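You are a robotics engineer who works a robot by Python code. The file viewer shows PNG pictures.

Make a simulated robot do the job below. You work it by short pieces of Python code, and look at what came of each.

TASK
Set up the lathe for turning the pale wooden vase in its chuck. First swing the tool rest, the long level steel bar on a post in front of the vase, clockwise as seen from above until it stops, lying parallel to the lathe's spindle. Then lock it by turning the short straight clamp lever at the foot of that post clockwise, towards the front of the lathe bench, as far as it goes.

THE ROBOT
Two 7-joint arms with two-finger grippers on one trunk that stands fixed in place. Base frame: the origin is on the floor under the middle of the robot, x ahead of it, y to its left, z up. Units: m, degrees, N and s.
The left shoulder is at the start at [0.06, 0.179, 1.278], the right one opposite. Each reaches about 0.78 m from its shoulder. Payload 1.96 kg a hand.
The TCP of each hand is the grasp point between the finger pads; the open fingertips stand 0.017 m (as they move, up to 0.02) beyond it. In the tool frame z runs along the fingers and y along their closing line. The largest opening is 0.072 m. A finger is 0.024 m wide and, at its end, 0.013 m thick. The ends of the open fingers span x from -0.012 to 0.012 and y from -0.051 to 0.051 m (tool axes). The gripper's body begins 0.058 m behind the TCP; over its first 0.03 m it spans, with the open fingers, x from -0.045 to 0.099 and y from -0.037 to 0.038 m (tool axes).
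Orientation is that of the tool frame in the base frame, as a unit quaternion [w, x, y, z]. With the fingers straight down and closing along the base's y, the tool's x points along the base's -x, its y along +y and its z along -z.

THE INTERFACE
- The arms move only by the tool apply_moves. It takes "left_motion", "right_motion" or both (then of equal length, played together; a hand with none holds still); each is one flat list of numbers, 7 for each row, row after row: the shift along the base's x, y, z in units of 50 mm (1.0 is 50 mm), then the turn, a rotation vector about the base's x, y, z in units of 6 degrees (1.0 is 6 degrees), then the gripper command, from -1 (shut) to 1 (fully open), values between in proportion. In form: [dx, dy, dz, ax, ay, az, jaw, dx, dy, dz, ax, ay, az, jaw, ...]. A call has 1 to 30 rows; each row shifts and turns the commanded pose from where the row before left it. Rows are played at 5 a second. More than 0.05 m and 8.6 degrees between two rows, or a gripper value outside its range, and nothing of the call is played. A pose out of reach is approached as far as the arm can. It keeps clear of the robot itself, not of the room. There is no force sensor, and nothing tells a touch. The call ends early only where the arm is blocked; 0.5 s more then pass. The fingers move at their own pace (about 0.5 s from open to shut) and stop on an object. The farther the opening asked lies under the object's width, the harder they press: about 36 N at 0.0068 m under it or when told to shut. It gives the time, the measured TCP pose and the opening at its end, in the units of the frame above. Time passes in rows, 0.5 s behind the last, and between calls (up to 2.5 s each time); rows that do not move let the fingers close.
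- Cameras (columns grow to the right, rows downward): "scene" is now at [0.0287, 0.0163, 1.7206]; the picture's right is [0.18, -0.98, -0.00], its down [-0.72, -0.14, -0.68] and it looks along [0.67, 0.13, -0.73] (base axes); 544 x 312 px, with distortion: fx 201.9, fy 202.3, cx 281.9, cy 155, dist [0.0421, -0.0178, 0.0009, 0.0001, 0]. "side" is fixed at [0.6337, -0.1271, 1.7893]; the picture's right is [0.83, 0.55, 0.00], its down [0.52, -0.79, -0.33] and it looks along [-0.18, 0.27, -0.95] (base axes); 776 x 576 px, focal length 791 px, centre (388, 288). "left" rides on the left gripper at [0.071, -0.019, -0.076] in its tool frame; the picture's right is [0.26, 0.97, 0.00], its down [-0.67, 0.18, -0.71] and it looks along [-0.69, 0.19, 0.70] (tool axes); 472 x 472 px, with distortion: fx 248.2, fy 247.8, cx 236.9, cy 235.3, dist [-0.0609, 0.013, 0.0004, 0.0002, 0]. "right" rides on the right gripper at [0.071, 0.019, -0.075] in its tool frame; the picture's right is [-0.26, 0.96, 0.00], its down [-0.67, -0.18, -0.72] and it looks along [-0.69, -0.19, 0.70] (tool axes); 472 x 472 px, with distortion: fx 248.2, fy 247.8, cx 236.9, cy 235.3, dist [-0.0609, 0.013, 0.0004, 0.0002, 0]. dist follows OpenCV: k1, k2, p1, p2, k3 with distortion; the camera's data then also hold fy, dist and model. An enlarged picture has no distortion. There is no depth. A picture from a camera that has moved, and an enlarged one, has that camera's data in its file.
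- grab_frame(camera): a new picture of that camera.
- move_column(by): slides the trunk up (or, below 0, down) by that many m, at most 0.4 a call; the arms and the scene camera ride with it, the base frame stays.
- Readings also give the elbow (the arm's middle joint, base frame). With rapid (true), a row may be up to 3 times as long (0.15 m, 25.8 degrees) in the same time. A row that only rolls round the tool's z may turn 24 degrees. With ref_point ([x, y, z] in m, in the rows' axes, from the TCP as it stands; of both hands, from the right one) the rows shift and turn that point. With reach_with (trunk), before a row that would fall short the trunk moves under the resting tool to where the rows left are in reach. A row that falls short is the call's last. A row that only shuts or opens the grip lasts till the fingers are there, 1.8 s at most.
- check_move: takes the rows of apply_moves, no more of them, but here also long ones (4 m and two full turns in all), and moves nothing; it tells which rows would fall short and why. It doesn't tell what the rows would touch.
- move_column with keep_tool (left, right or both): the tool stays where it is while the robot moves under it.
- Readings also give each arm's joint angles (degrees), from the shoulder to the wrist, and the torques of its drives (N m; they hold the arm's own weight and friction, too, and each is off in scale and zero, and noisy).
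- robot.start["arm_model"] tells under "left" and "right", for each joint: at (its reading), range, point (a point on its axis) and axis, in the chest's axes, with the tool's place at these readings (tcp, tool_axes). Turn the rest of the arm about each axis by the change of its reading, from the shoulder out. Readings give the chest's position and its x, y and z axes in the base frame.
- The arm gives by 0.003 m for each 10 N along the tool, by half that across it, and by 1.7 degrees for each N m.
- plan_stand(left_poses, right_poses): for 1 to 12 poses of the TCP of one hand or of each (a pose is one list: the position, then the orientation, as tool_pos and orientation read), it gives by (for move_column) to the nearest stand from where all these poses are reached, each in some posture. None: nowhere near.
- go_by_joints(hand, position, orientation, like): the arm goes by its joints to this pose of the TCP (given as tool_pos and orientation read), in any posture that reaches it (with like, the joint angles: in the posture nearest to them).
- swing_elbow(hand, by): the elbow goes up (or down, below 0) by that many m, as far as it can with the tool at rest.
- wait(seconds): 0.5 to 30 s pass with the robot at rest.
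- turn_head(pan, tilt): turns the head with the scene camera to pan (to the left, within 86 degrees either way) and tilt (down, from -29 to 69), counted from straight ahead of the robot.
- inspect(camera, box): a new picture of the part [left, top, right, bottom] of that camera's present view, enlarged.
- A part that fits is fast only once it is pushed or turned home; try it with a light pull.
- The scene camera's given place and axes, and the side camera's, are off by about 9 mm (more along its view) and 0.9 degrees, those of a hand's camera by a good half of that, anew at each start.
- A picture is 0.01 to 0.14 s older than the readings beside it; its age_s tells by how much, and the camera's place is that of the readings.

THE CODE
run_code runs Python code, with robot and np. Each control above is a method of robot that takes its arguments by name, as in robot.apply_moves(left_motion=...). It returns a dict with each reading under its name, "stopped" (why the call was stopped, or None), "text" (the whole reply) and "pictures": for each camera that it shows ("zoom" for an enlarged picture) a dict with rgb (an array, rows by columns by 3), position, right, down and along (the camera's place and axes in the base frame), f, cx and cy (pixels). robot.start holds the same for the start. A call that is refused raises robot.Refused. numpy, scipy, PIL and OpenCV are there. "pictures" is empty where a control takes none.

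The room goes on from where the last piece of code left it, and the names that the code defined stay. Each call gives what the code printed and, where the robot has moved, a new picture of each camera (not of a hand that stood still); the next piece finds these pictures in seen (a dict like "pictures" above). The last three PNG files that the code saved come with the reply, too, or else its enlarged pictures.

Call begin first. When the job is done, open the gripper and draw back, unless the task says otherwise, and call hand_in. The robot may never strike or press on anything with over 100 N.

Request:
begin()

```text
The code runs in /workdir/runs/start0.
time: 0.0
left_tool_pos: [0.3737, 0.1471, 1.19]
left_orientation: [0.001, 0.0, 1.0, -0.001]
left_grip_width: 0.0724
left_joint angles: [-1.2, 2.9, 4.4, 125.7, -0.3, 51.3, 5.8]
left_joint torques: [-0.04, -10.24, 0.19, -4.76, 0.0, 0.01, -0.11]
left_elbow: [0.1069, 0.1734, 1.5482]
right_tool_pos: [0.3714, -0.1569, 1.1994]
right_orientation: [0.0, 0.0, 1.0, 0.001]
right_grip_width: 0.072
right_joint angles: [-5.8, 0.8, -1.7, 125.9, 0.1, 53.3, 4.0]
right_joint torques: [0.24, -6.34, 0.12, -5.22, 0.03, 0.02, -0.07]
right_elbow: [0.0992, -0.1765, 1.5489]
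trunk travel left (down, up): [-0.823, 0.167]
chest position: [0.0003, 0.0007, 1.2763]
chest axes: [[1.0, -0.0002, -0.0012], [0.0002, 1.0, 0.0], [0.0012, 0.0, 1.0]]
head pan, tilt: [10.7, 47.1]
at 0 s; pictures: scene, right, left, side
```

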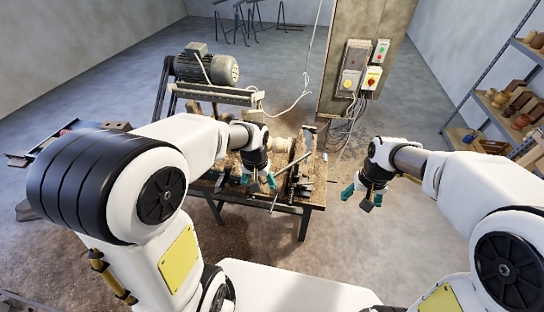

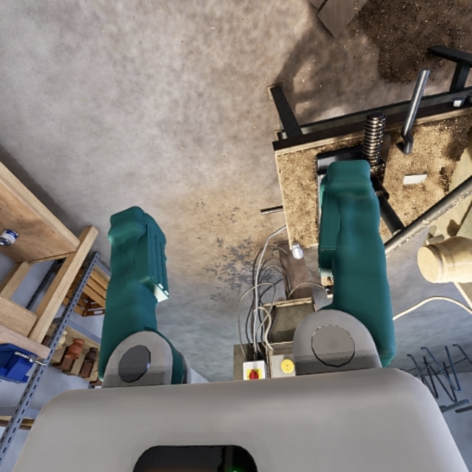

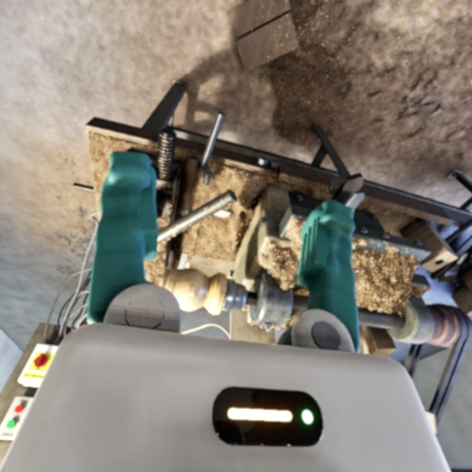

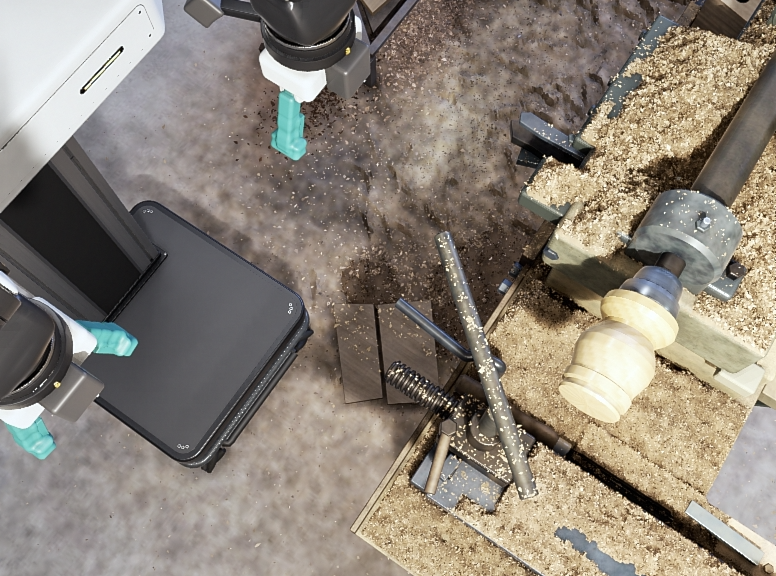

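```python
import numpy as np, cv2
from PIL import Image
print(robot.start.keys())
for k,v in robot.start['pictures'].items():
    print(k,{a:b for a,b in v.items() if a!='rgb'})
print(robot.start['arm_model'])
r=robot.inspect(camera='side',box=[360,330,580,530])
Image.fromarray(r['pictures']['zoom']['rgb']).save('z1.png')
print({a:b for a,b in r['pictures']['zoom'].items() if a!='rgb'}, r['pictures']['zoom']['rgb'].shape)
r=robot.inspect(camera='scene',box=[220,110,350,230])
Image.fromarray(r['pictures']['zoom']['rgb']).save('z2.png')
r=robot.inspect(camera='side',box=[340,180,776,576])
Image.fromarray(r['pictures']['zoom']['rgb']).save('z3.png')
```

```text
dict_keys(['stopped', 'text', 'time', 'left_tool_pos', 'left_orientation', 'left_grip_width', 'left_joint angles', 'left_joint torques', 'left_elbow', 'right_tool_pos', 'right_orientation', 'right_grip_width', 'right_joint angles', 'right_joint torques', 'right_elbow', 'trunk travel left (down, up)', 'chest position', 'chest axes', 'head pan, tilt', 'pictures', 'arm_model'])
scene {'position': array([0.0287, 0.0163, 1.7206]), 'right': array([ 1.847e-01, -9.828e-01, -2.000e-04]), 'down': array([-0.7207, -0.1353, -0.6799]), 'along': array([ 0.6681,  0.1258, -0.7333]), 'f': 201.9, 'cx': 281.9, 'cy': 155.0, 'fy': 202.3, 'dist': array([ 0.0421, -0.0178,  0.0009,  0.0001,  0.    ]), 'model': 'radial', 'age_s': 0.041}
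right {'position': array([ 0.3003, -0.1377,  1.2746]), 'right': array([ 2.623e-01,  9.650e-01, -8.000e-04]), 'down': array([ 0.6743, -0.1827,  0.7155]), 'along': array([ 0.6902, -0.1882, -0.6987]), 'f': 248.2, 'cx': 236.9, 'cy': 235.3, 'fy': 247.8, 'dist': array([-0.0609,  0.013 ,  0.0004,  0.0002,  0.    ]), 'model': 'radial', 'age_s': 0.034}
left {'position': array([0.3042, 0.1275, 1.2632]), 'right': array([-2.622e-01,  9.650e-01, -3.000e-04]), 'down': array([0.6743, 0.1834, 0.7153]), 'along': array([ 0.6903,  0.1873, -0.6988]), 'f': 248.2, 'cx': 236.9, 'cy': 235.3, 'fy': 247.8, 'dist': array([-0.0609,  0.013 ,  0.0004,  0.0002,  0.    ]), 'model': 'radial', 'age_s': 0.023}
side {'position': array([ 0.6337, -0.1271,  1.7893]), 'right': array([0.8329, 0.5534, 0.    ]), 'down': array([ 0.5233, -0.7876, -0.3253]), 'along': array([-0.18  ,  0.2709, -0.9456]), 'f': 791.3, 'cx': 388.0, 'cy': 288.0, 'age_s': 0.076}
{'left': {'at': [-1.17, 2.93, 4.4, 125.71, -0.31, 51.34, 5.76], 'range': [[-129.0, 129.0], [-18.0, 155.0], [-147.0, 147.0], [2.0, 147.0], [-164.0, 164.0], [-115.0, 55.0], [-172.0, 172.0]], 'point': [[0.0586, 0.1786, -0.0995], [0.0585, 0.1786, 0.0005], [0.0626, 0.1785, 0.0813], [0.1064, 0.1749, 0.2683], [0.2057, 0.1651, 0.2329], [0.3714, 0.1484, 0.1002], [0.3715, 0.1485, 0.0302]], 'axis': [[-0.0012, 0.0, 1.0], [0.0205, 0.9998, 0.0], [-0.0499, 0.001, -0.9988], [0.097, 0.9953, -0.0038], [-0.778, 0.0782, 0.6234], [0.1004, 0.9949, 0.0004], [-0.0017, -0.0002, 1.0]], 'slides': [False, False, False, False, False, False, False], 'tcp': [0.3717, 0.1485, -0.0878], 'tool_axes': [[-1.0, -0.0001, -0.0017], [-0.0001, 1.0, 0.0002], [0.0017, 0.0002, -1.0]]}, 'right': {'at': [-5.77, 0.81, -1.74, 125.9, 0.06, 53.28, 4.01], 'range': [[-129.0, 129.0], [-18.0, 155.0], [-147.0, 147.0], [2.0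, 147.0], [-164.0, 164.0], [-115.0, 55.0], [-172.0, 172.0]], 'point': [[0.0586, -0.1785, -0.0995], [0.0585, -0.1785, 0.0005], [0.0596, -0.1784, 0.0814], [0.0965, -0.1757, 0.2699], [0.1972, -0.1686, 0.2379], [0.3676, -0.1567, 0.1108], [0.3677, -0.1567, 0.0408]], 'axis': [[0.0012, 0.0, -1.0], [-0.1005, 0.9949, -0.0001], [0.0129, 0.0014, 0.9999], [-0.0703, 0.9975, -0.0005], [0.8004, 0.0561, -0.5969], [-0.0697, 0.9976, 0.0003], [0.0012, 0.0004, -1.0]], 'slides': [False, False, False, False, False, False, False], 'tcp': [0.3679, -0.1566, -0.0772], 'tool_axes': [[-1.0, 0.0002, -0.0012], [0.0002, 1.0, 0.0004], [0.0012, 0.0004, -1.0]]}}
{'position': array([ 0.6337, -0.1271,  1.7893]), 'right': array([0.8329, 0.5534, 0.    ]), 'down': array([ 0.5233, -0.7876, -0.3253]), 'along': array([-0.18  ,  0.2709, -0.9456]), 'f': 2278.9, 'cx': 151.8, 'cy': -121.0, 'age_s': 0.076} (576, 776, 3)
at 0 s; pictures: z1.png, z2.png, z3.png
```

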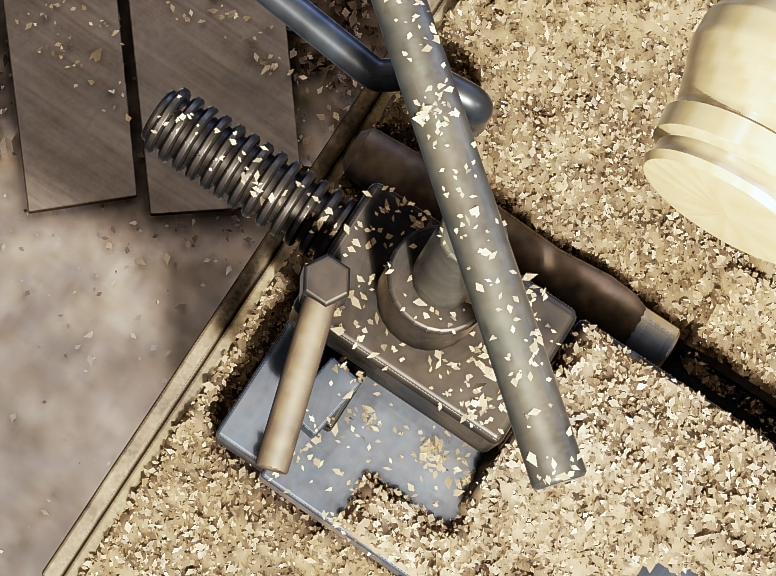

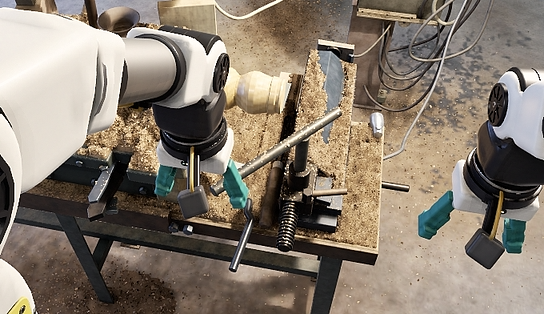

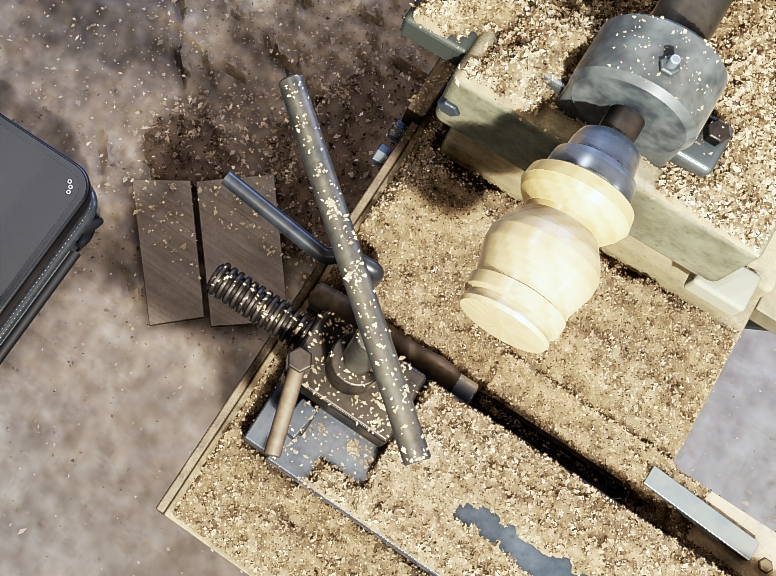

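```python
from scipy.spatial.transform import Rotation as Rot
def ray(cam,u,v):
    fx=cam['f']; fy=cam.get('fy',fx)
    if 'dist' in cam and cam['dist'] is not None:
        K=np.array([[fx,0,cam['cx']],[0,fy,cam['cy']],[0,0,1.]])
        p=cv2.undistortPoints(np.array([[[u,v]]],float),K,np.array(cam['dist'],float))[0,0]
    else: p=[(u-cam['cx'])/fx,(v-cam['cy'])/fy]
    d=np.array(cam['right'])*p[0]+np.array(cam['down'])*p[1]+np.array(cam['along'])
    return np.array(cam['position']),d/np.linalg.norm(d)
def proj(cam,P):
    P=np.atleast_2d(P)-np.array(cam['position'])
    X=np.stack([P@cam['right'],P@cam['down'],P@cam['along']],1)
    fx=cam['f']; fy=cam.get('fy',fx)
    K=np.array([[fx,0,cam['cx']],[0,fy,cam['cy']],[0,0,1.]])
    d=np.array(cam.get('dist',np.zeros(5)),float)
    return cv2.projectPoints(X,np.zeros(3),np.zeros(3),K,d)[0][:,0]
def tri(obs):
    A=np.zeros((3,3));b=np.zeros(3);rs=[]
    for cam,u,v in obs:
        o,d=ray(cam,u,v);M=np.eye(3)-np.outer(d,d);A+=M;b+=M@o;rs.append((o,d))
    P=np.linalg.solve(A,b)
    return P,[round(float(np.linalg.norm(np.cross(P-o,d))),4) for o,d in rs]
def onz(cam,u,v,z):
    o,d=ray(cam,u,v);return o+d*(z-o[2])/d[2]
np.set_printoptions(precision=4,suppress=True)
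Z={}
def zoom(name,camera,box):
    r=robot.inspect(camera=camera,box=box);c=r['pictures']['zoom'];Z[name]=c
    Image.fromarray(c['rgb']).save(name+'.png');return c
zoom('a1','scene',[250,135,330,215])
zoom('a2','right',[280,60,472,260])
zoom('a3','left',[110,90,300,330])
```

```text
at 0 s; pictures: a1.png, a2.png, a3.png
```

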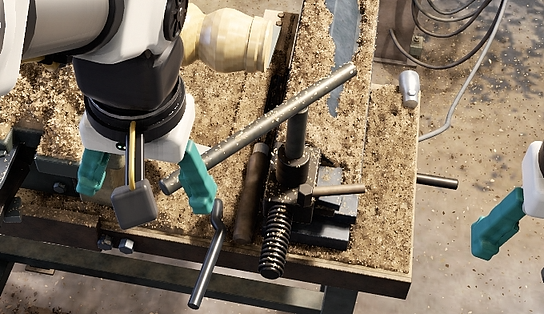

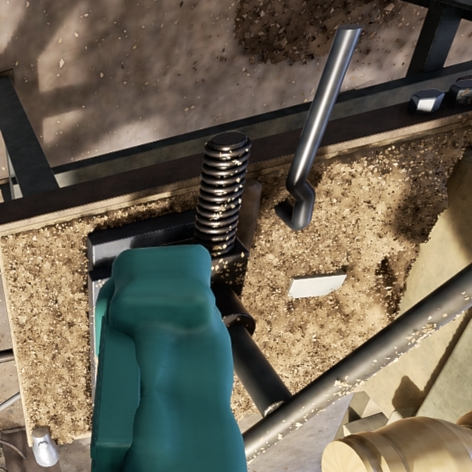

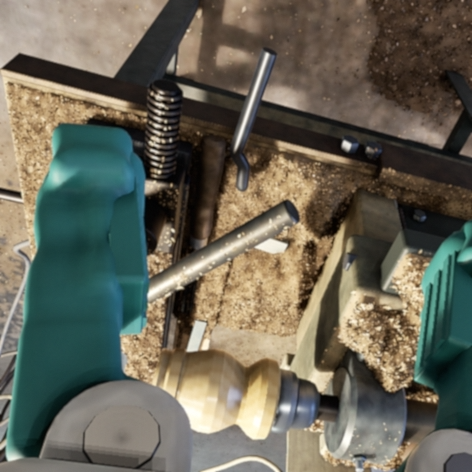

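```python
S=robot.start['pictures']['side']
print('near end',tri([(S,444,236),(Z['a1'],165,187),(Z['a3'],291,212)]))
print('near end',tri([(S,444,236),(Z['a1'],165,187)]),tri([(S,444,236),(Z['a3'],291,212)]),tri([(Z['a1'],165,187),(Z['a3'],291,212)]))
print('far end',tri([(S,528,494),(Z['a1'],353,68)]))
print('hub',tri([(S,448,427),(Z['a1'],306,188)]))
print('tip',tri([(S,430,491),(Z['a1'],366,189)]))
print('screw end',tri([(S,393,371),(Z['a1'],270,270),(Z['a2'],228,140),(Z['a3'],164,88)]))
print('handle end',tri([(S,399,302),(Z['a1'],193,305),(Z['a2'],350,29),(Z['a3'],270,51)]))
print('bench corner',tri([(S,352,531),(Z['a1'],410,282),(Z['a3'],3,70)]))
print('vase end',tri([(S,589,400),(Z['a1'],273,41)]))
print(onz(S,589,400,1.0),onz(S,672,262,1.0),onz(S,715,190,1.0),onz(S,776,85,1.0))
```

```text
near end (array([0.5011, 0.1811, 1.0026]), [0.0004, 0.0103, 0.0102])
near end (array([0.5029, 0.1838, 1.0086]), [0.005, 0.005]) (array([0.4995, 0.1783, 0.9964]), [0.0048, 0.0048]) (array([0.4479, 0.1654, 1.0788]), [0.0098, 0.0098])
far end (array([0.7125, 0.0004, 1.0152]), [0.0045, 0.0045])
hub (array([0.6126, 0.0358, 0.8913]), [0.0066, 0.0066])
tip (array([ 0.6331, -0.0366,  0.8814]), [0.0039, 0.0039])
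screw end (array([0.5162, 0.0611, 0.8319]), [0.0009, 0.0135, 0.0064, 0.007])
handle end (array([0.4696, 0.1487, 0.8017]), [0.0015, 0.013, 0.0053, 0.0067])
bench corner (array([ 0.5771, -0.1173,  0.7601]), [0.006, 0.0096, 0.0056])
vase end (array([0.7139, 0.102 , 1.0421]), [0.003, 0.003])
[0.7178 0.1117 1.    ] [0.7196 0.2911 1.    ] [0.7203 0.3935 1.    ] [0.7199 0.5543 1.    ]
at 0 s; pictures: none, as the robot has not moved
```

```python
state={k:v for k,v in robot.start.items()}
jaw={'left':1.0,'right':1.0}
def q2R(q): return Rot.from_quat([q[1],q[2],q[3],q[0]])
def R2q(R):
    q=R.as_quat();return [q[3],q[0],q[1],q[2]]
def pose(h): return np.array(state[h+'_tool_pos']),q2R(state[h+'_orientation'])
DOWN=q2R([0,0,1,0])
def ori(yaw=0,pitch=0,roll=0):
    # pitch>0: fingers lean to point ahead (+x) before yaw
    return Rot.from_euler('z',yaw,degrees=True)*Rot.from_euler('y',-pitch,degrees=True)*Rot.from_euler('x',roll,degrees=True)*DOWN
def rows_for(h,wps,step=0.03,astep=6,j=None):
    p,R=pose(h);rows=[]
    j=jaw[h] if j is None else j
    for (p2,R2) in wps:
        p2=np.array(p2,float);rv=np.degrees((R2*R.inv()).as_rotvec())
        n=int(max(1,np.ceil(np.linalg.norm(p2-p)/step-1e-6),np.ceil(np.linalg.norm(rv)/astep-1e-6)))
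        for i in range(n): rows.append(list((p2-p)/n/0.05)+list(rv/n/6)+[j])
        p,R=p2,R2
    return rows
def upd(r):
    for k,v in r.items():
        state[k]=v
def show(h):
    p,R=pose(h)
    e=(R*DOWN.inv()).as_euler('ZYX',degrees=True)
    print(h,'t',state['time'],'p',p,'ypr',e.round(1),'w',state[h+'_grip_width'],'q',state[h+'_joint angles'],'tau',state[h+'_joint torques'],'el',state[h+'_elbow'],'stopped',state['stopped'])
def play(h,rows):
    for i in range(0,len(rows),30):
        r=robot.apply_moves(**{h+'_motion':[float(x) for row in rows[i:i+30] for x in row]});upd(r)
        if r['stopped']: print('STOP',r['text']);break
    show(h);return r
def go(h,p,R,step=0.03,astep=6,j=None):
    if j is not None: jaw[h]=j
    return play(h,rows_for(h,[(p,R)],step,astep))
def chk(h,wps):
    rows=rows_for(h,wps,step=0.1,astep=20)
    r=robot.check_move(**{h+'_motion':[float(x) for row in rows for x in row]});print(r['text'])
V={}
def view(name,camera):
    r=robot.grab_frame(camera=camera);c=r['pictures'][camera];c['tool']=pose(camera) if camera in('left','right') else None;V[name]=c
    Image.fromarray(c['rgb']).resize((c['rgb'].shape[1]*2,c['rgb'].shape[0]*2),Image.LANCZOS).save(name+'.png');return c
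chk('right',[([0.55,-0.08,1.17],ori(20,-15))])
chk('right',[([0.55,-0.08,1.17],ori(20,-15)),([0.6,-0.05,1.12],ori(45,-25))])
```

```text
right hand would fall short: row 1, 2 (row 1: joint 6 at its end (1 is at the shoulder); short by 0.074 m and 9.0 degrees; another posture of the arm reaches the last pose; with reach_with the robot looks for a place from which the rows are in reach)
right hand would fall short: row 1, 2, 3, 4 (row 1: joint 6 at its end (1 is at the shoulder); short by 0.074 m and 9.0 degrees; no clear posture reaches the last pose from here; it does with the tool turned by [21.0, -21.0, 0.0] degrees about the base axes; with reach_with the robot looks for a place from which the rows are in reach)
at 0 s; pictures: scene, side
```

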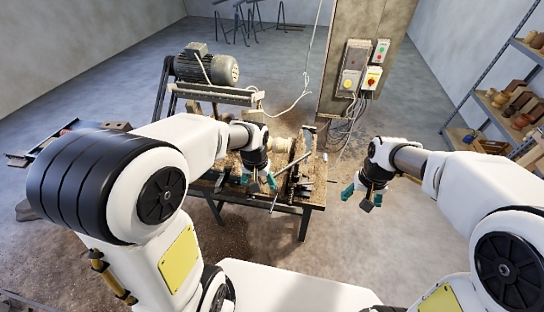

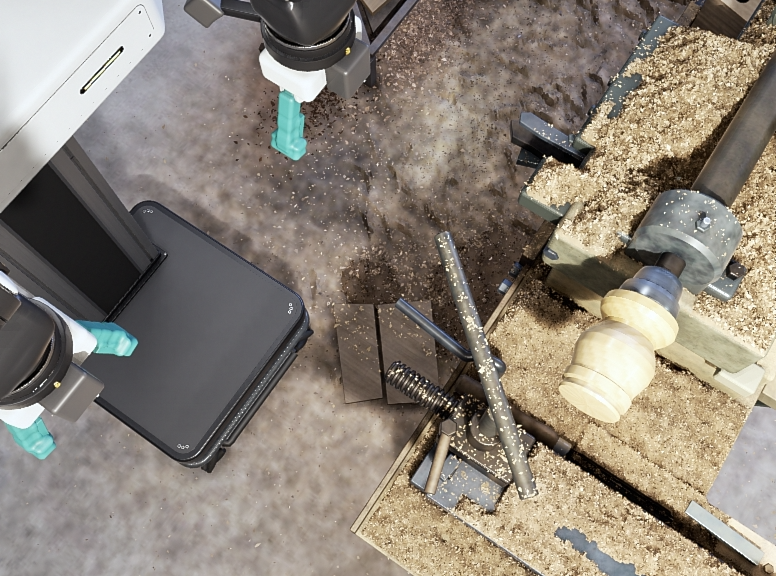

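```python
from scipy.optimize import least_squares
AM=robot.start['arm_model']
def fk(h,q,chest=None):
    m=AM[h];R=np.eye(3);t=np.zeros(3);pts=[]
    for i in range(7):
        a=np.array(m['axis'][i]);a=a/np.linalg.norm(a);p=np.array(m['point'][i])
        pts.append(R@p+t)
        Ri=Rot.from_rotvec(a*np.radians(q[i]-m['at'][i])).as_matrix()
        t=t+R@(p-Ri@p);R=R@Ri
    P=R@np.array(m['tcp'])+t;Rt=R@np.array(m['tool_axes']).T
    c=np.array(state['chest position']) if chest is None else np.array([0,0,chest])
    return P+c,Rot.from_matrix(Rt),np.array(pts)+c
def ik(h,p,R,q0,chest=None,w=1e-4):
    rg=np.array(AM[h]['range']);q0=np.clip(np.array(q0,float),rg[:,0]+2.1,rg[:,1]-2.1)
    def f(q):
        P,Rt,_=fk(h,q,chest)
        return np.r_[P-p,0.2*(Rt*R.inv()).as_rotvec(),w*np.radians(q-q0)*10]
    s=least_squares(f,q0,bounds=(rg[:,0]+2,rg[:,1]-2))
    return s.x.round(1),round(float(np.linalg.norm(s.fun[:6])),4)
for h,p in [('left',[0.52,0.165,1.01]),('left',[0.63,0.23,1.01]),('right',[0.63,-0.03,0.89]),('right',[0.55,0.02,0.89])]:
  for ch in (1.276,1.35,1.44):
    for pit in (0,20,40):
        print(h,p,ch,pit,ik(h,np.array(p),ori(0,pit),state[h+'_joint angles'],ch))
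```

```text
left [0.52, 0.165, 1.01] 1.276 0 (array([-0.1, 52.1,  2.1, 88. , -2.5, 40. ,  3.3]), 0.0)
left [0.52, 0.165, 1.01] 1.276 20 (array([ -2.2,  44.9,  -0.3, 106. ,  -2.9,   9.1,   4.9]), 0.0)
left [0.52, 0.165, 1.01] 1.276 40 (array([ -4.2,  45.1,  -2. , 117.8,   1.8, -22.8,   1.4]), 0.0)
left [0.52, 0.165, 1.01] 1.35 0 (array([-0.4, 64. ,  1.7, 82. , -2.7, 34.1,  3.4]), 0.0)
left [0.52, 0.165, 1.01] 1.35 20 (array([-2.7, 58.2, -0.9, 99.7, -2.1,  2.2,  4.4]), 0.0)
left [0.52, 0.165, 1.01] 1.35 40 (array([ -3.9,  60. ,  -1.6, 109.8,   1.9, -29.6,   1.6]), 0.0)
left [0.52, 0.165, 1.01] 1.44 0 (array([-0.7, 80.9,  1.4, 68.4, -2.8, 30.8,  3.3]), 0.0)
left [0.52, 0.165, 1.01] 1.44 20 (array([-2.9, 75.6, -1. , 86.9, -1.4, -2.4,  4.2]), 0.0)
left [0.52, 0.165, 1.01] 1.44 40 (array([ -3.7,  78.4,  -1.4,  95.2,   2.1, -33.5,   1.7]), 0.0)
left [0.63, 0.23, 1.01] 1.276 0 (array([ 5.2, 70.8,  0. , 51.5, -0. , 53. , -5.1]), 0.0189)
left [0.63, 0.23, 1.01] 1.276 20 (array([ 8.3, 62.4,  4. , 70. , -2.5, 27.9, -5. ]), 0.0)
left [0.63, 0.23, 1.01] 1.276 40 (array([11.6, 58. ,  6.7, 87.5, -9.3, -4.9, -0.6]), 0.0)
left [0.63, 0.23, 1.01] 1.35 0 (array([ 5.2, 84.9,  0. , 38.3, -0.1, 53. , -5.1]), 0.0158)
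left [0.63, 0.23, 1.01] 1.35 20 (array([ 8.2, 74.5,  4.1, 62.1, -3.3, 23.7, -5. ]), 0.0)
left [0.63, 0.23, 1.01] 1.35 40 (array([ 10.5,  70.9,   5.3,  79.1, -10.3,  -9.5,   0.2]), 0.0)
left [0.63, 0.23, 1.01] 1.44 0 (array([  5.2, 104.6,   0.3,  17.1,  -0.3,  53. ,  -5.1]), 0.0277)
left [0.63, 0.23, 1.01] 1.44 20 (array([ 7.6, 94.2,  4.1, 41.8, -2.9, 24.3, -6.1]), 0.0)
left [0.63, 0.23, 1.01] 1.44 40 (array([ 10.1,  89.3,   5.5,  61.7, -11.9, -10.4,   0.5]), 0.0)
right [0.63, -0.03, 0.89] 1.276 0 (array([-14.6,  96.6,   0.1,  24. ,  -0.1,  53. ,  14.6]), 0.0293)
right [0.63, -0.03, 0.89] 1.276 20 (array([-18.9,  89. ,  -6.1,  42.5,  -1. ,  29.6,  20.6]), 0.0)
right [0.63, -0.03, 0.89] 1.276 40 (array([-31.8,  85.6, -21.8,  63.4,  19. ,  -2.6,  17.5]), 0.0)
right [0.63, -0.03, 0.89] 1.35 0 (array([-14.2, 108.8,   2.5,  13.6,  -2.8,  49.1,  15. ]), 0.049)
right [0.63, -0.03, 0.89] 1.35 20 (array([-16.9, 111.3,  -4.3,  13.7,  -4.1,  34.4,  22.1]), 0.0109)
right [0.63, -0.03, 0.89] 1.35 40 (array([-15. , 101.9,   7.2,  41.1,  77.5, -14.4, -71.2]), 0.0001)
right [0.63, -0.03, 0.89] 1.44 0 (array([-14.3, 116.6,   2. ,  13.6,  -2.4,  36.6,  15. ]), 0.0858)
right [0.63, -0.03, 0.89] 1.44 20 (array([-16.5, 119.6,  -3.1,  13.6,  -7.9,  21.8,  24.9]), 0.0541)
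right [0.63, -0.03, 0.89] 1.44 40 (array([-13.3, 124.6,  26.4,  13.7,  75.4, -13.1, -91.1]), 0.0368)
right [0.55, 0.02, 0.89] 1.276 0 (array([-22.4,  86.7,  -1. ,  44.5,   1.3,  48.9,  21.5]), 0.0)
right [0.55, 0.02, 0.89] 1.276 20 (array([-33. ,  76.7, -12. ,  70.9,   4.7,  15.6,  27.7]), 0.0)
right [0.55, 0.02, 0.89] 1.276 40 (array([-45.9,  78.9, -22.1,  82.3,  34.9, -11.3,  11.1]), 0.0)
right [0.55, 0.02, 0.89] 1.35 0 (array([-22. , 108.1,   0.1,  17.6,  -0. ,  53. ,  22. ]), 0.0072)
right [0.55, 0.02, 0.89] 1.35 20 (array([-32. ,  92.5, -12.3,  54.7,   4.4,  16.1,  30.3]), 0.0)
right [0.55, 0.02, 0.89] 1.35 40 (array([-45.7,  95.1, -24.3,  66.4,  42.8, -10.3,   9.7]), 0.0)
right [0.55, 0.02, 0.89] 1.44 0 (array([-21.7, 118.5,   2.1,  13.6,  -2.5,  40.8,  22.4]), 0.0445)
right [0.55, 0.02, 0.89] 1.44 20 (array([-26.2, 121.6,  -8.6,  13.7,  -6.7,  25.8,  37.3]), 0.0127)
right [0.55, 0.02, 0.89] 1.44 40 (array([-22.3, 122.1,  19.4,  24. ,  65.3, -22. , -65.6]), 0.0002)
at 0 s; pictures: none, as the robot has not moved
```

```python
chk('right',[([0.50,-0.10,1.10],ori(15,5))])
go('right',[0.50,-0.10,1.10],ori(15,5))
view('r1','right')
```

```text
every row is in reach
right t 2.2 p [ 0.5005 -0.099   1.0998] ypr [15.  -4.9 -0.3] w 0.072 q [-8.6, 34.0, 2.1, 100.3, -1.5, 40.7, -3.6] tau [0.26, -12.3, 0.25, -4.58, 0.03, -0.16, -0.05] el [0.2358, -0.1512, 1.4813] stopped None
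at 2 s; pictures: scene, right, side, r1.png
```

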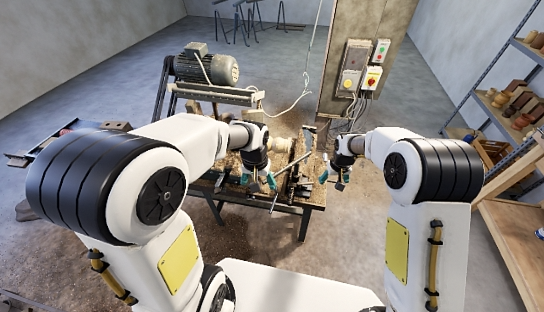

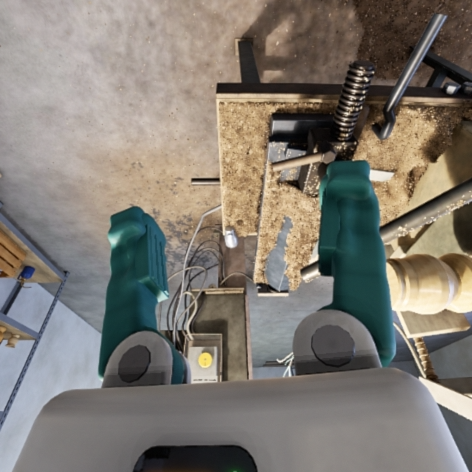

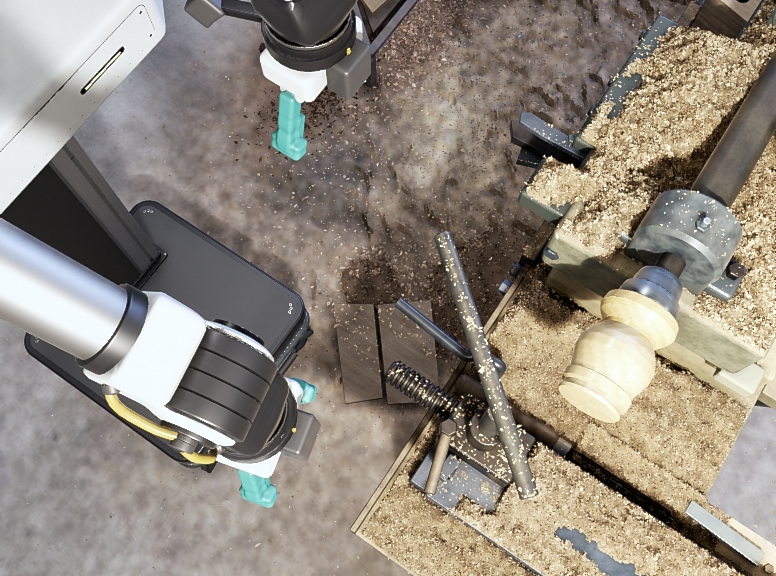

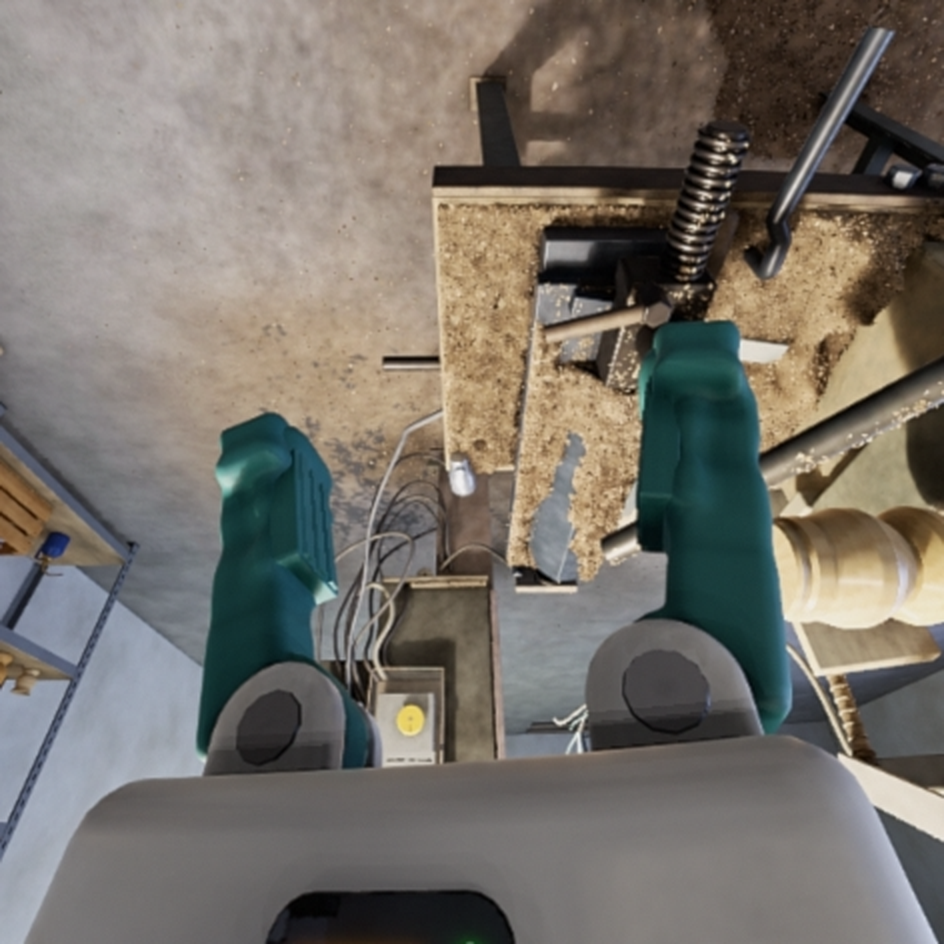

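```python
chk('right',[([0.53,-0.06,1.03],ori(60,5))])
go('right',[0.53,-0.06,1.03],ori(60,5))
view('r2','right')
```

```text
every row is in reach
right t 4.4 p [ 0.5275 -0.0601  1.0313] ypr [60.2 -5.1  0.1] w 0.072 q [-2.7, 51.0, 13.7, 86.7, -10.4, 40.1, -41.3] tau [0.39, -13.88, 1.51, -4.32, 0.11, -0.15, -0.04] el [0.2928, -0.1618, 1.4232] stopped None
at 4 s; pictures: scene, right, side, r2.png
```

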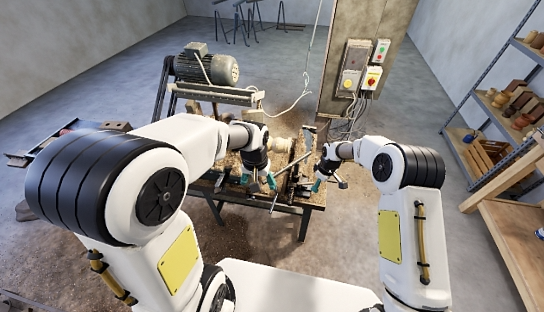

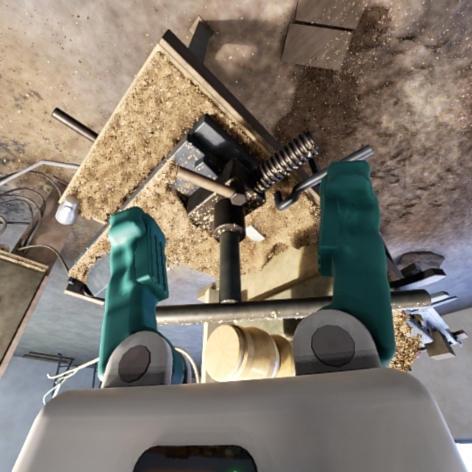

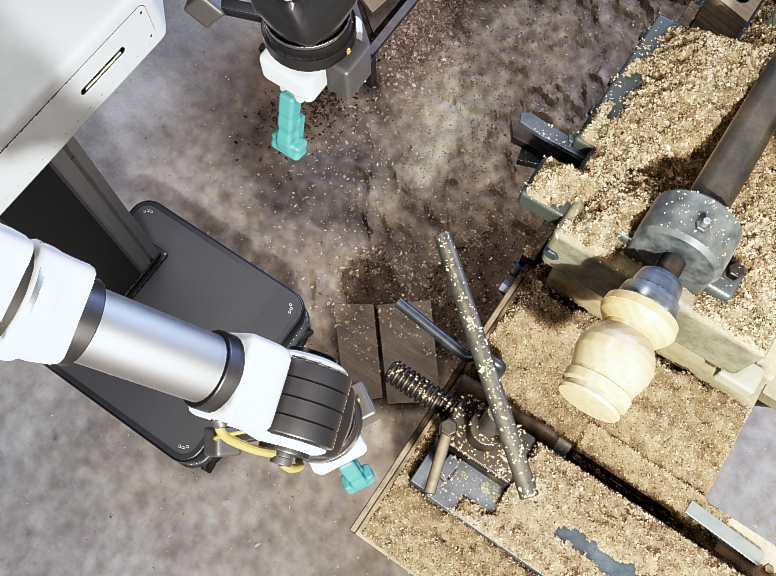

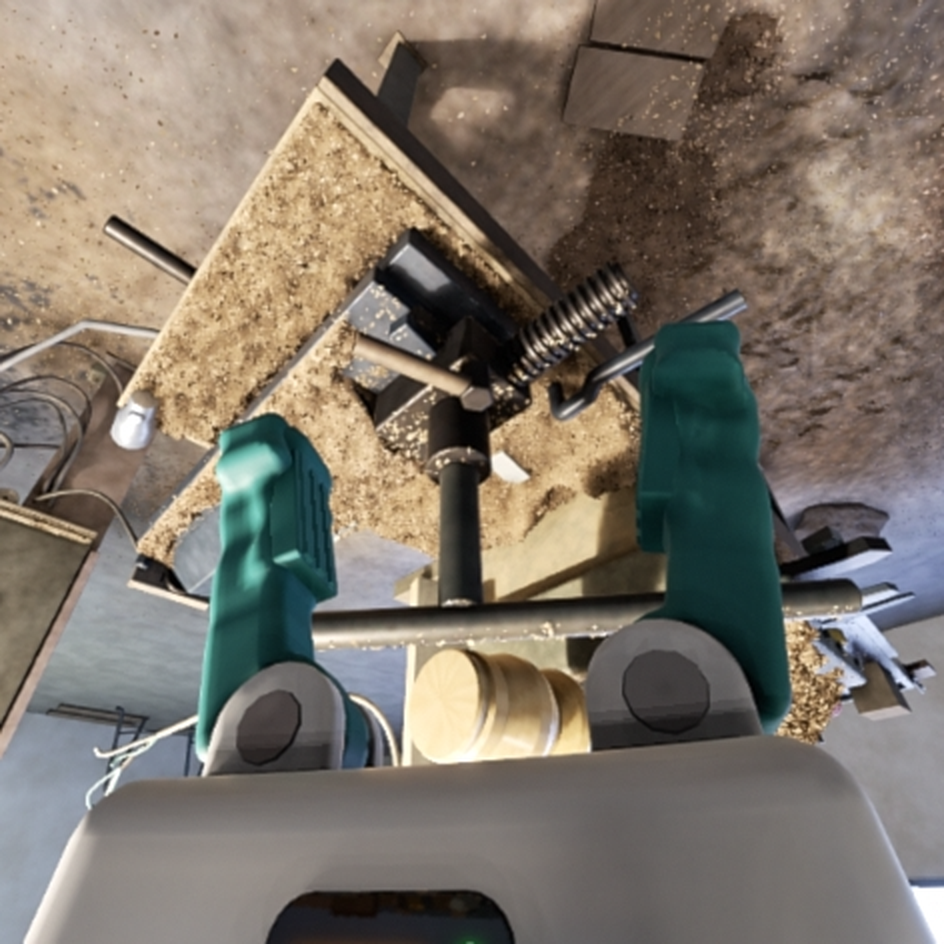

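```python
c=zoom('r2z','right',[160,110,330,280]);c['tool']=pose('right')
go('right',[0.60,-0.09,1.02],ori(90,0,15))
view('r3','right')
c=zoom('r3z','right',[150,110,330,290]);c['tool']=pose('right')
```

```text
right t 5.4 p [ 0.553  -0.0713  1.027 ] ypr [70.9 -2.3  5.6] w 0.072 q [-7.0, 59.6, 5.6, 69.3, -0.2, 54.8, -60.9] tau [0.04, -14.97, 0.59, -4.8, 0.1, 0.0, -0.03] el [0.3088, -0.1465, 1.3829] stopped None
at 5 s; pictures: scene, right, side, r2z.png, r3.png, r3z.png
```

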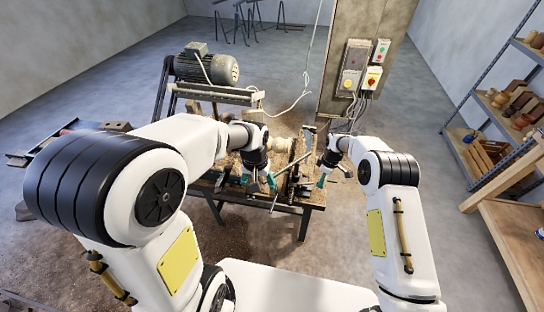

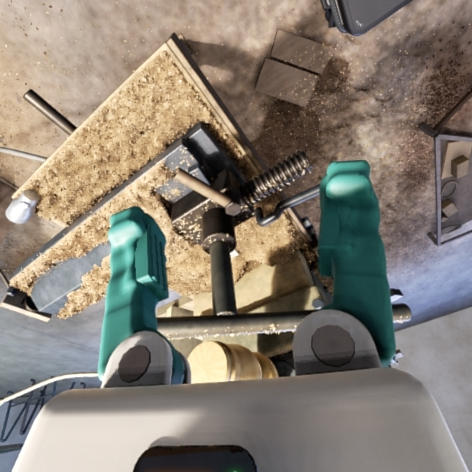

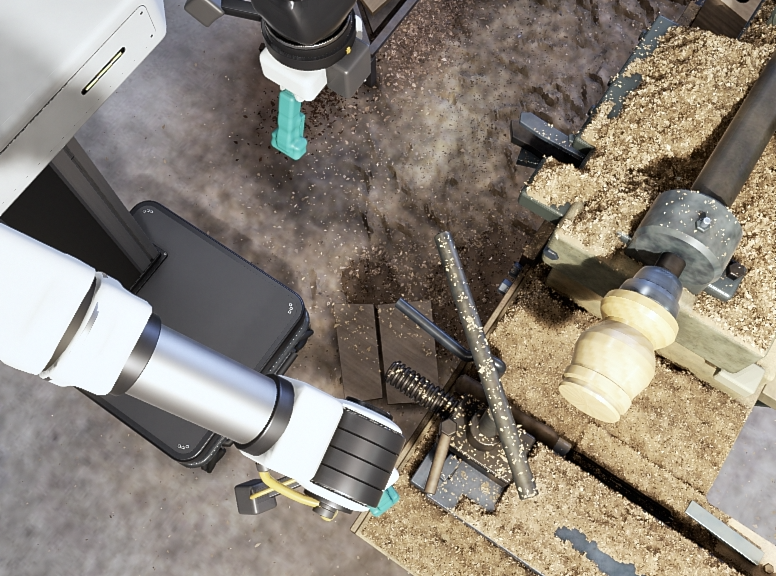

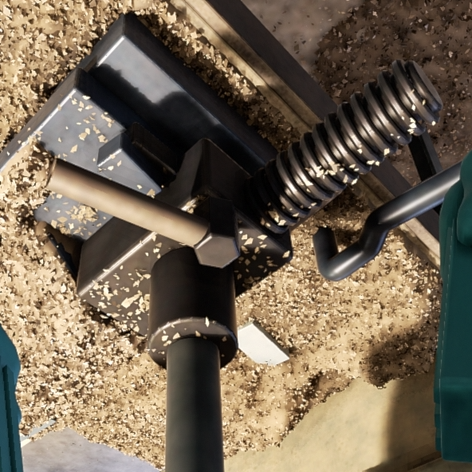

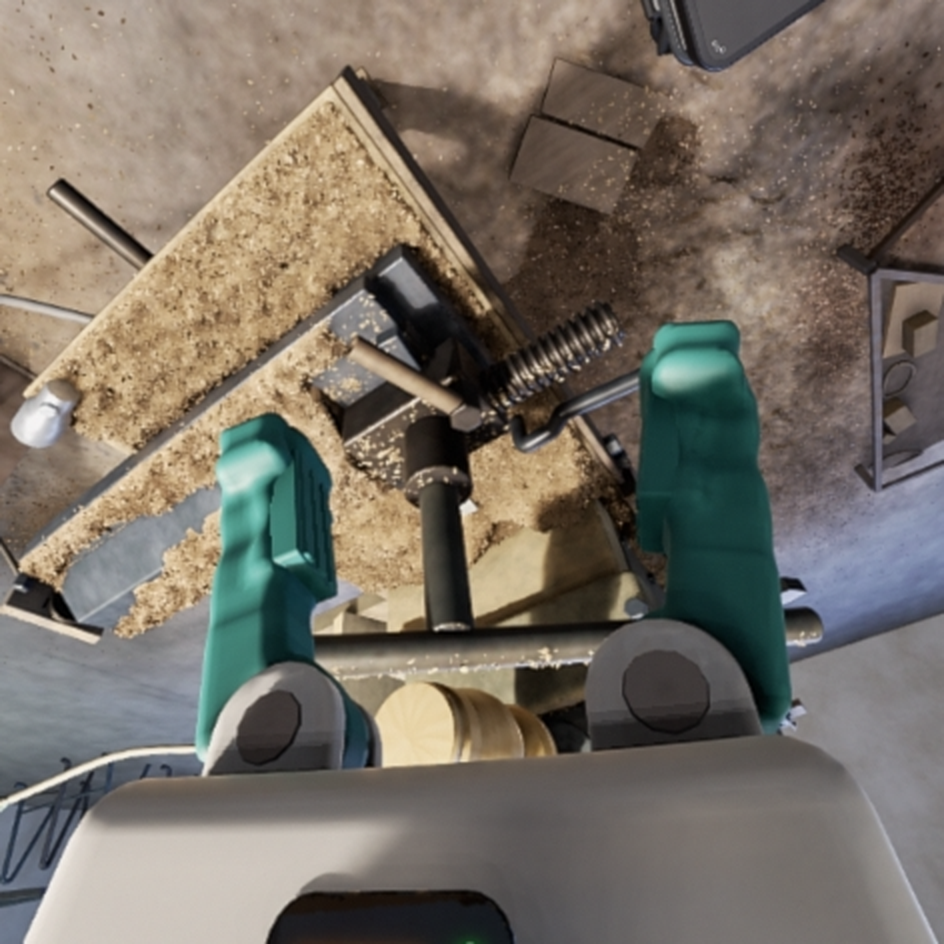

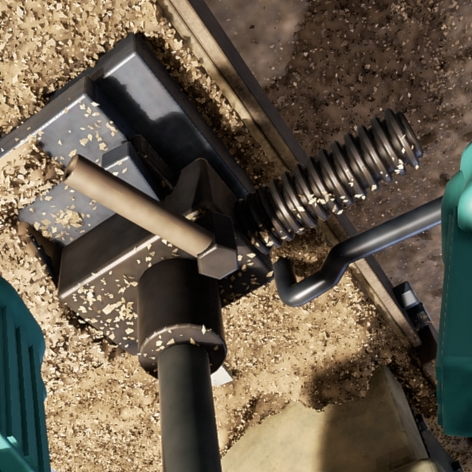

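```python
go('right',[0.50,-0.02,1.05],ori(15,10))
view('r4','right')
c=zoom('r4z','right',[170,90,350,290]);c['tool']=pose('right')
go('right',[0.52,-0.07,0.97],ori(35,25))
view('r5','right')
```

```text
right t 7.7 p [ 0.5019 -0.0201  1.0506] ypr [ 15.2 -10.1   0.2] w 0.072 q [-27.4, 42.6, -9.2, 97.9, 10.5, 30.0, -2.7] tau [-0.06, -12.2, -0.99, -4.77, -0.01, -0.13, -0.04] el [0.2486, -0.0852, 1.452] stopped None
right t 9.4 p [ 0.5202 -0.0704  0.9683] ypr [ 34.8 -24.6  -0.2] w 0.072 q [4.3, 54.7, 15.5, 102.3, 3.8, 2.7, -36.1] tau [0.66, -12.98, 2.27, -3.14, -0.02, -0.45, -0.09] el [0.2973, -0.1865, 1.4025] stopped None
at 9 s; pictures: scene, right, side, r4.png, r4z.png, r5.png
```

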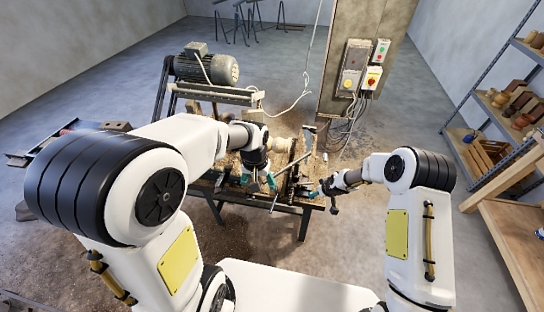

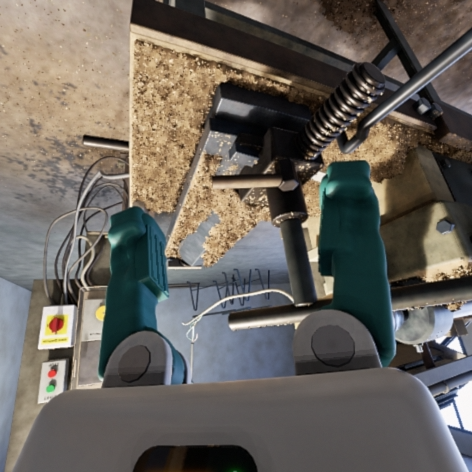

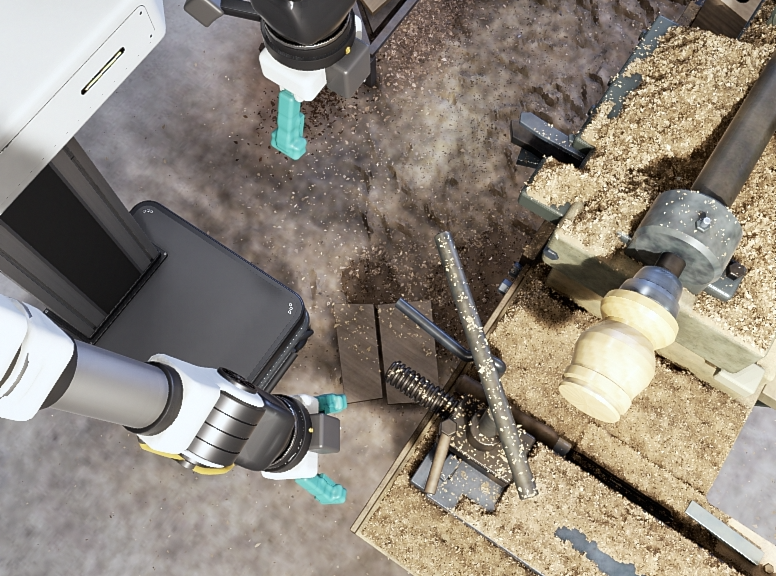

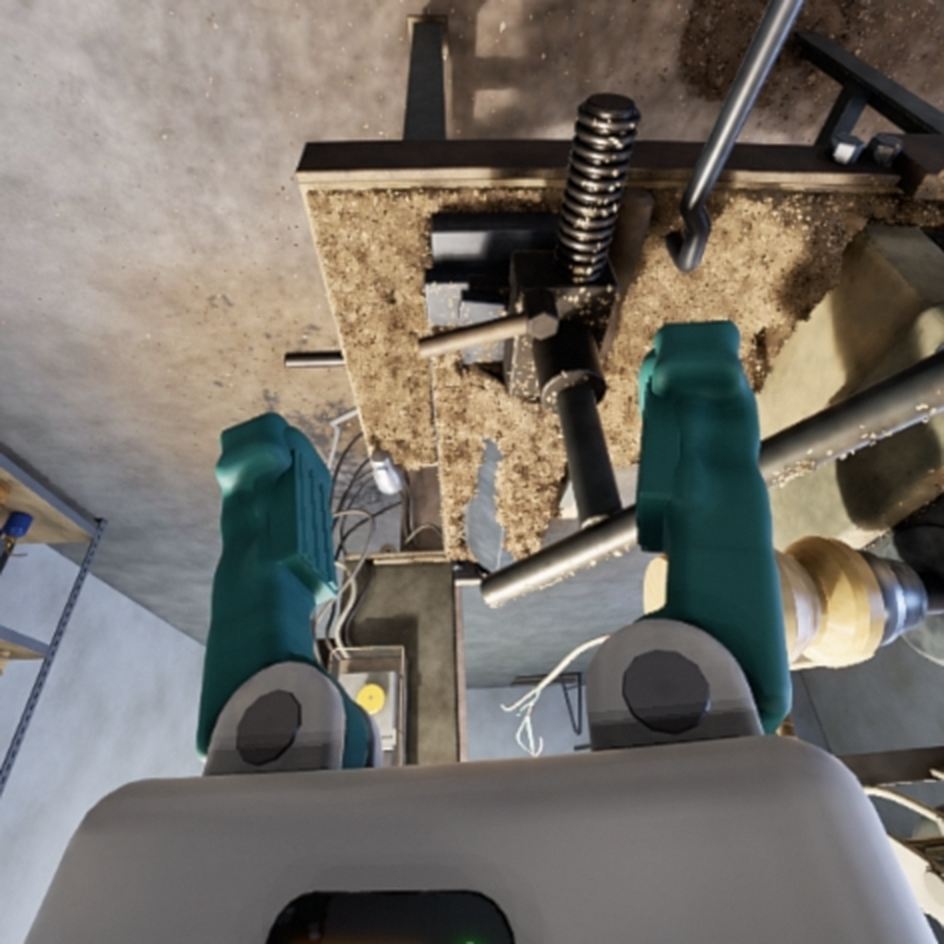

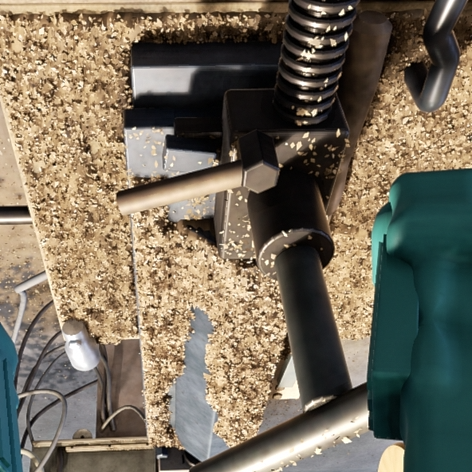

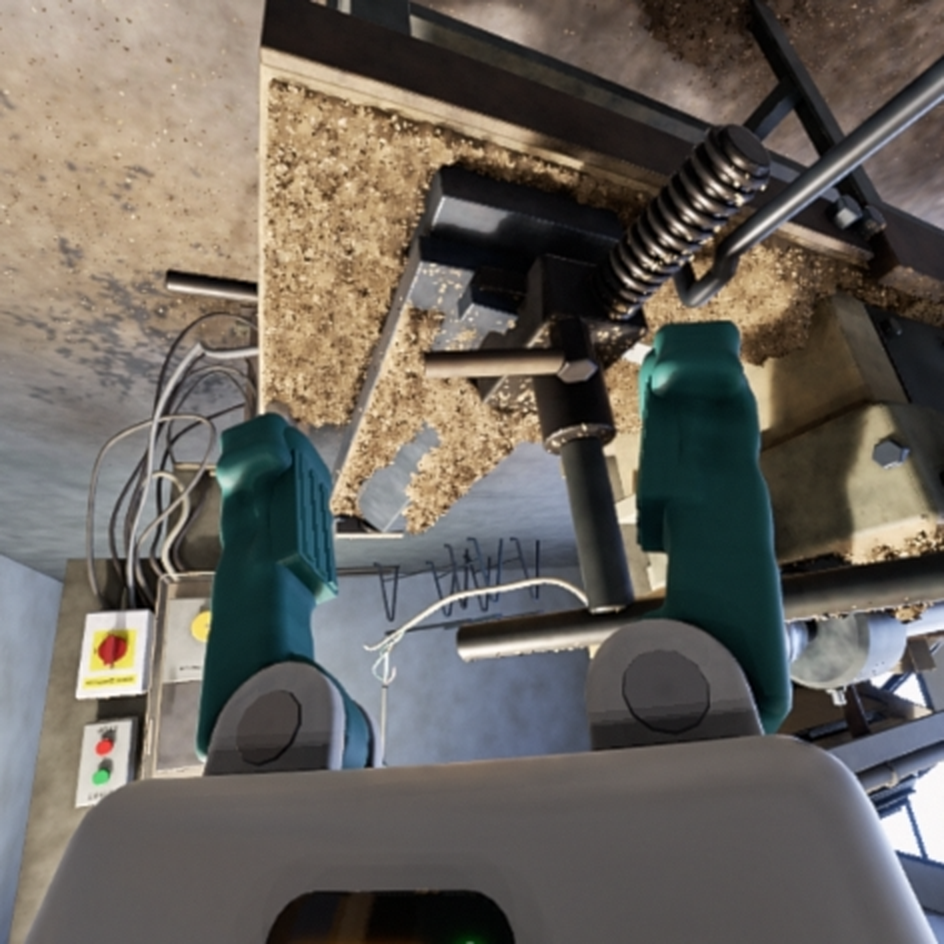

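```python
Z['z1']=dict(S,f=2278.9,cx=151.8,cy=-121.0)
def h2(u,v): return ((u+.5)/2-.5,(v+.5)/2-.5)
C={**V,**Z,'S':S}
kind={k:'right' for k in ['r1','r2','r3','r4','r5','r2z','r3z','r4z']}
kind.update(S='side',z1='side')
OB={
'hub':dict(r1=h2(657,316),r2=h2(476,399),r3=h2(465,419),r4=h2(543,325),r5=h2(577,371),r2z=(217,251),r3z=(217,263),r4z=(261,178),z1=(325,281)),
'tip':dict(r1=h2(545,334),r2=h2(357,343),r3=h2(355,349),r4=h2(420,348),r5=h2(426,365),r2z=(50,173),r3z=(73,171),r4z=(118,203),z1=(273,468)),
'corner':dict(r1=h2(433,187),r2=h2(323,77),r3=h2(334,81),r4=h2(296,173),r5=h2(261,47),S=(352,531)),
'far':dict(r1=h2(604,549),r4=h2(484,592),r5=h2(460,644),z1=(557,481)),
'near':dict(r2=h2(858,596),r3=h2(820,625),S=(443,235)),
'screw':dict(r1=h2(724,131),r4=h2(608,104),r5=h2(745,150)),
'rod':dict(r1=h2(384,363),r2=h2(109,224),r3=h2(55,188),r4=h2(286,360),r5=h2(167,281)),
'blk':dict(r2z=(77,290),r3z=(59,295),r4z=(222,258),z1=(494,444)),
'handle':dict(r1=h2(880,33),r2=h2(741,298),S=(399,302)),
'vase':dict(r2=h2(446,706),r3=h2(414,733),S=(589,400)),
}
for k,o in OB.items(): print(k,tri([(C[n],*uv) for n,uv in o.items()]))
# SIFT tracks
sift=cv2.SIFT_create(4000,contrastThreshold=0.02)
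mask=np.full((944,944),255,np.uint8)
cv2.fillPoly(mask,[np.array([[0,944],[70,780],[185,750],[205,405],[345,405],[350,660],[395,750],[575,740],[580,620],[630,600],[630,310],[750,310],[805,730],[944,880],[944,944]])],0)
F={}
for n in ['r1','r2','r3','r4','r5']:
    g=cv2.resize(cv2.cvtColor(C[n]['rgb'],cv2.COLOR_RGB2GRAY),None,fx=2,fy=2,interpolation=cv2.INTER_CUBIC)
    kp,de=sift.detectAndCompute(g,mask);F[n]=(np.array([h2(*k.pt) for k in kp]),de)
import itertools
M=[]
bf=cv2.BFMatcher()
for a,b in itertools.combinations(F,2):
    ms=bf.knnMatch(F[a][1],F[b][1],k=2);cnt=0
    for m,m2 in ms:
        if m.distance<0.72*m2.distance:
            ua,ub=F[a][0][m.queryIdx],F[b][0][m.trainIdx]
            P,e=tri([(C[a],*ua),(C[b],*ub)])
            if -0.1<P[2]<1.2 and np.linalg.norm(proj(C[a],P)[0]-ua)<4 and (P-C[a]['position'])@C[a]['along']>0.1: M.append((a,ua,b,ub));cnt+=1
    print(a,b,cnt)
```

```text
hub (array([0.6115, 0.0305, 0.8769]), [0.0008, 0.0004, 0.0013, 0.0021, 0.0016, 0.0007, 0.0008, 0.0008, 0.0006])
tip (array([ 0.6316, -0.0431,  0.8708]), [0.0021, 0.0007, 0.0017, 0.0027, 0.0009, 0.0009, 0.0014, 0.0027, 0.0029])
corner (array([ 0.5765, -0.1258,  0.7487]), [0.0022, 0.0002, 0.0031, 0.0033, 0.0003, 0.0025])
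far (array([ 0.7143, -0.0081,  1.    ]), [0.0026, 0.0026, 0.0018, 0.0044])
near (array([0.4957, 0.1829, 0.9996]), [0.0019, 0.0018, 0.0036])
screw (array([0.5088, 0.0547, 0.8364]), [0.0016, 0.001, 0.0007])
rod (array([ 0.7638, -0.1924,  0.7317]), [0.0019, 0.0019, 0.0021, 0.0026, 0.0003])
blk (array([0.7027, 0.0184, 0.8461]), [0.0004, 0.0004, 0.0001, 0.0004])
handle (array([0.4672, 0.1487, 0.7968]), [0.001, 0.0013, 0.0005])
vase (array([0.7169, 0.1058, 1.0156]), [0.0035, 0.0038, 0.0013])
r1 r2 138
r1 r3 42
r1 r4 216
r1 r5 56
r2 r3 237
r2 r4 56
r2 r5 43
r3 r4 16
r3 r5 15
r4 r5 32
at 9 s; pictures: none, as the robot has not moved
```

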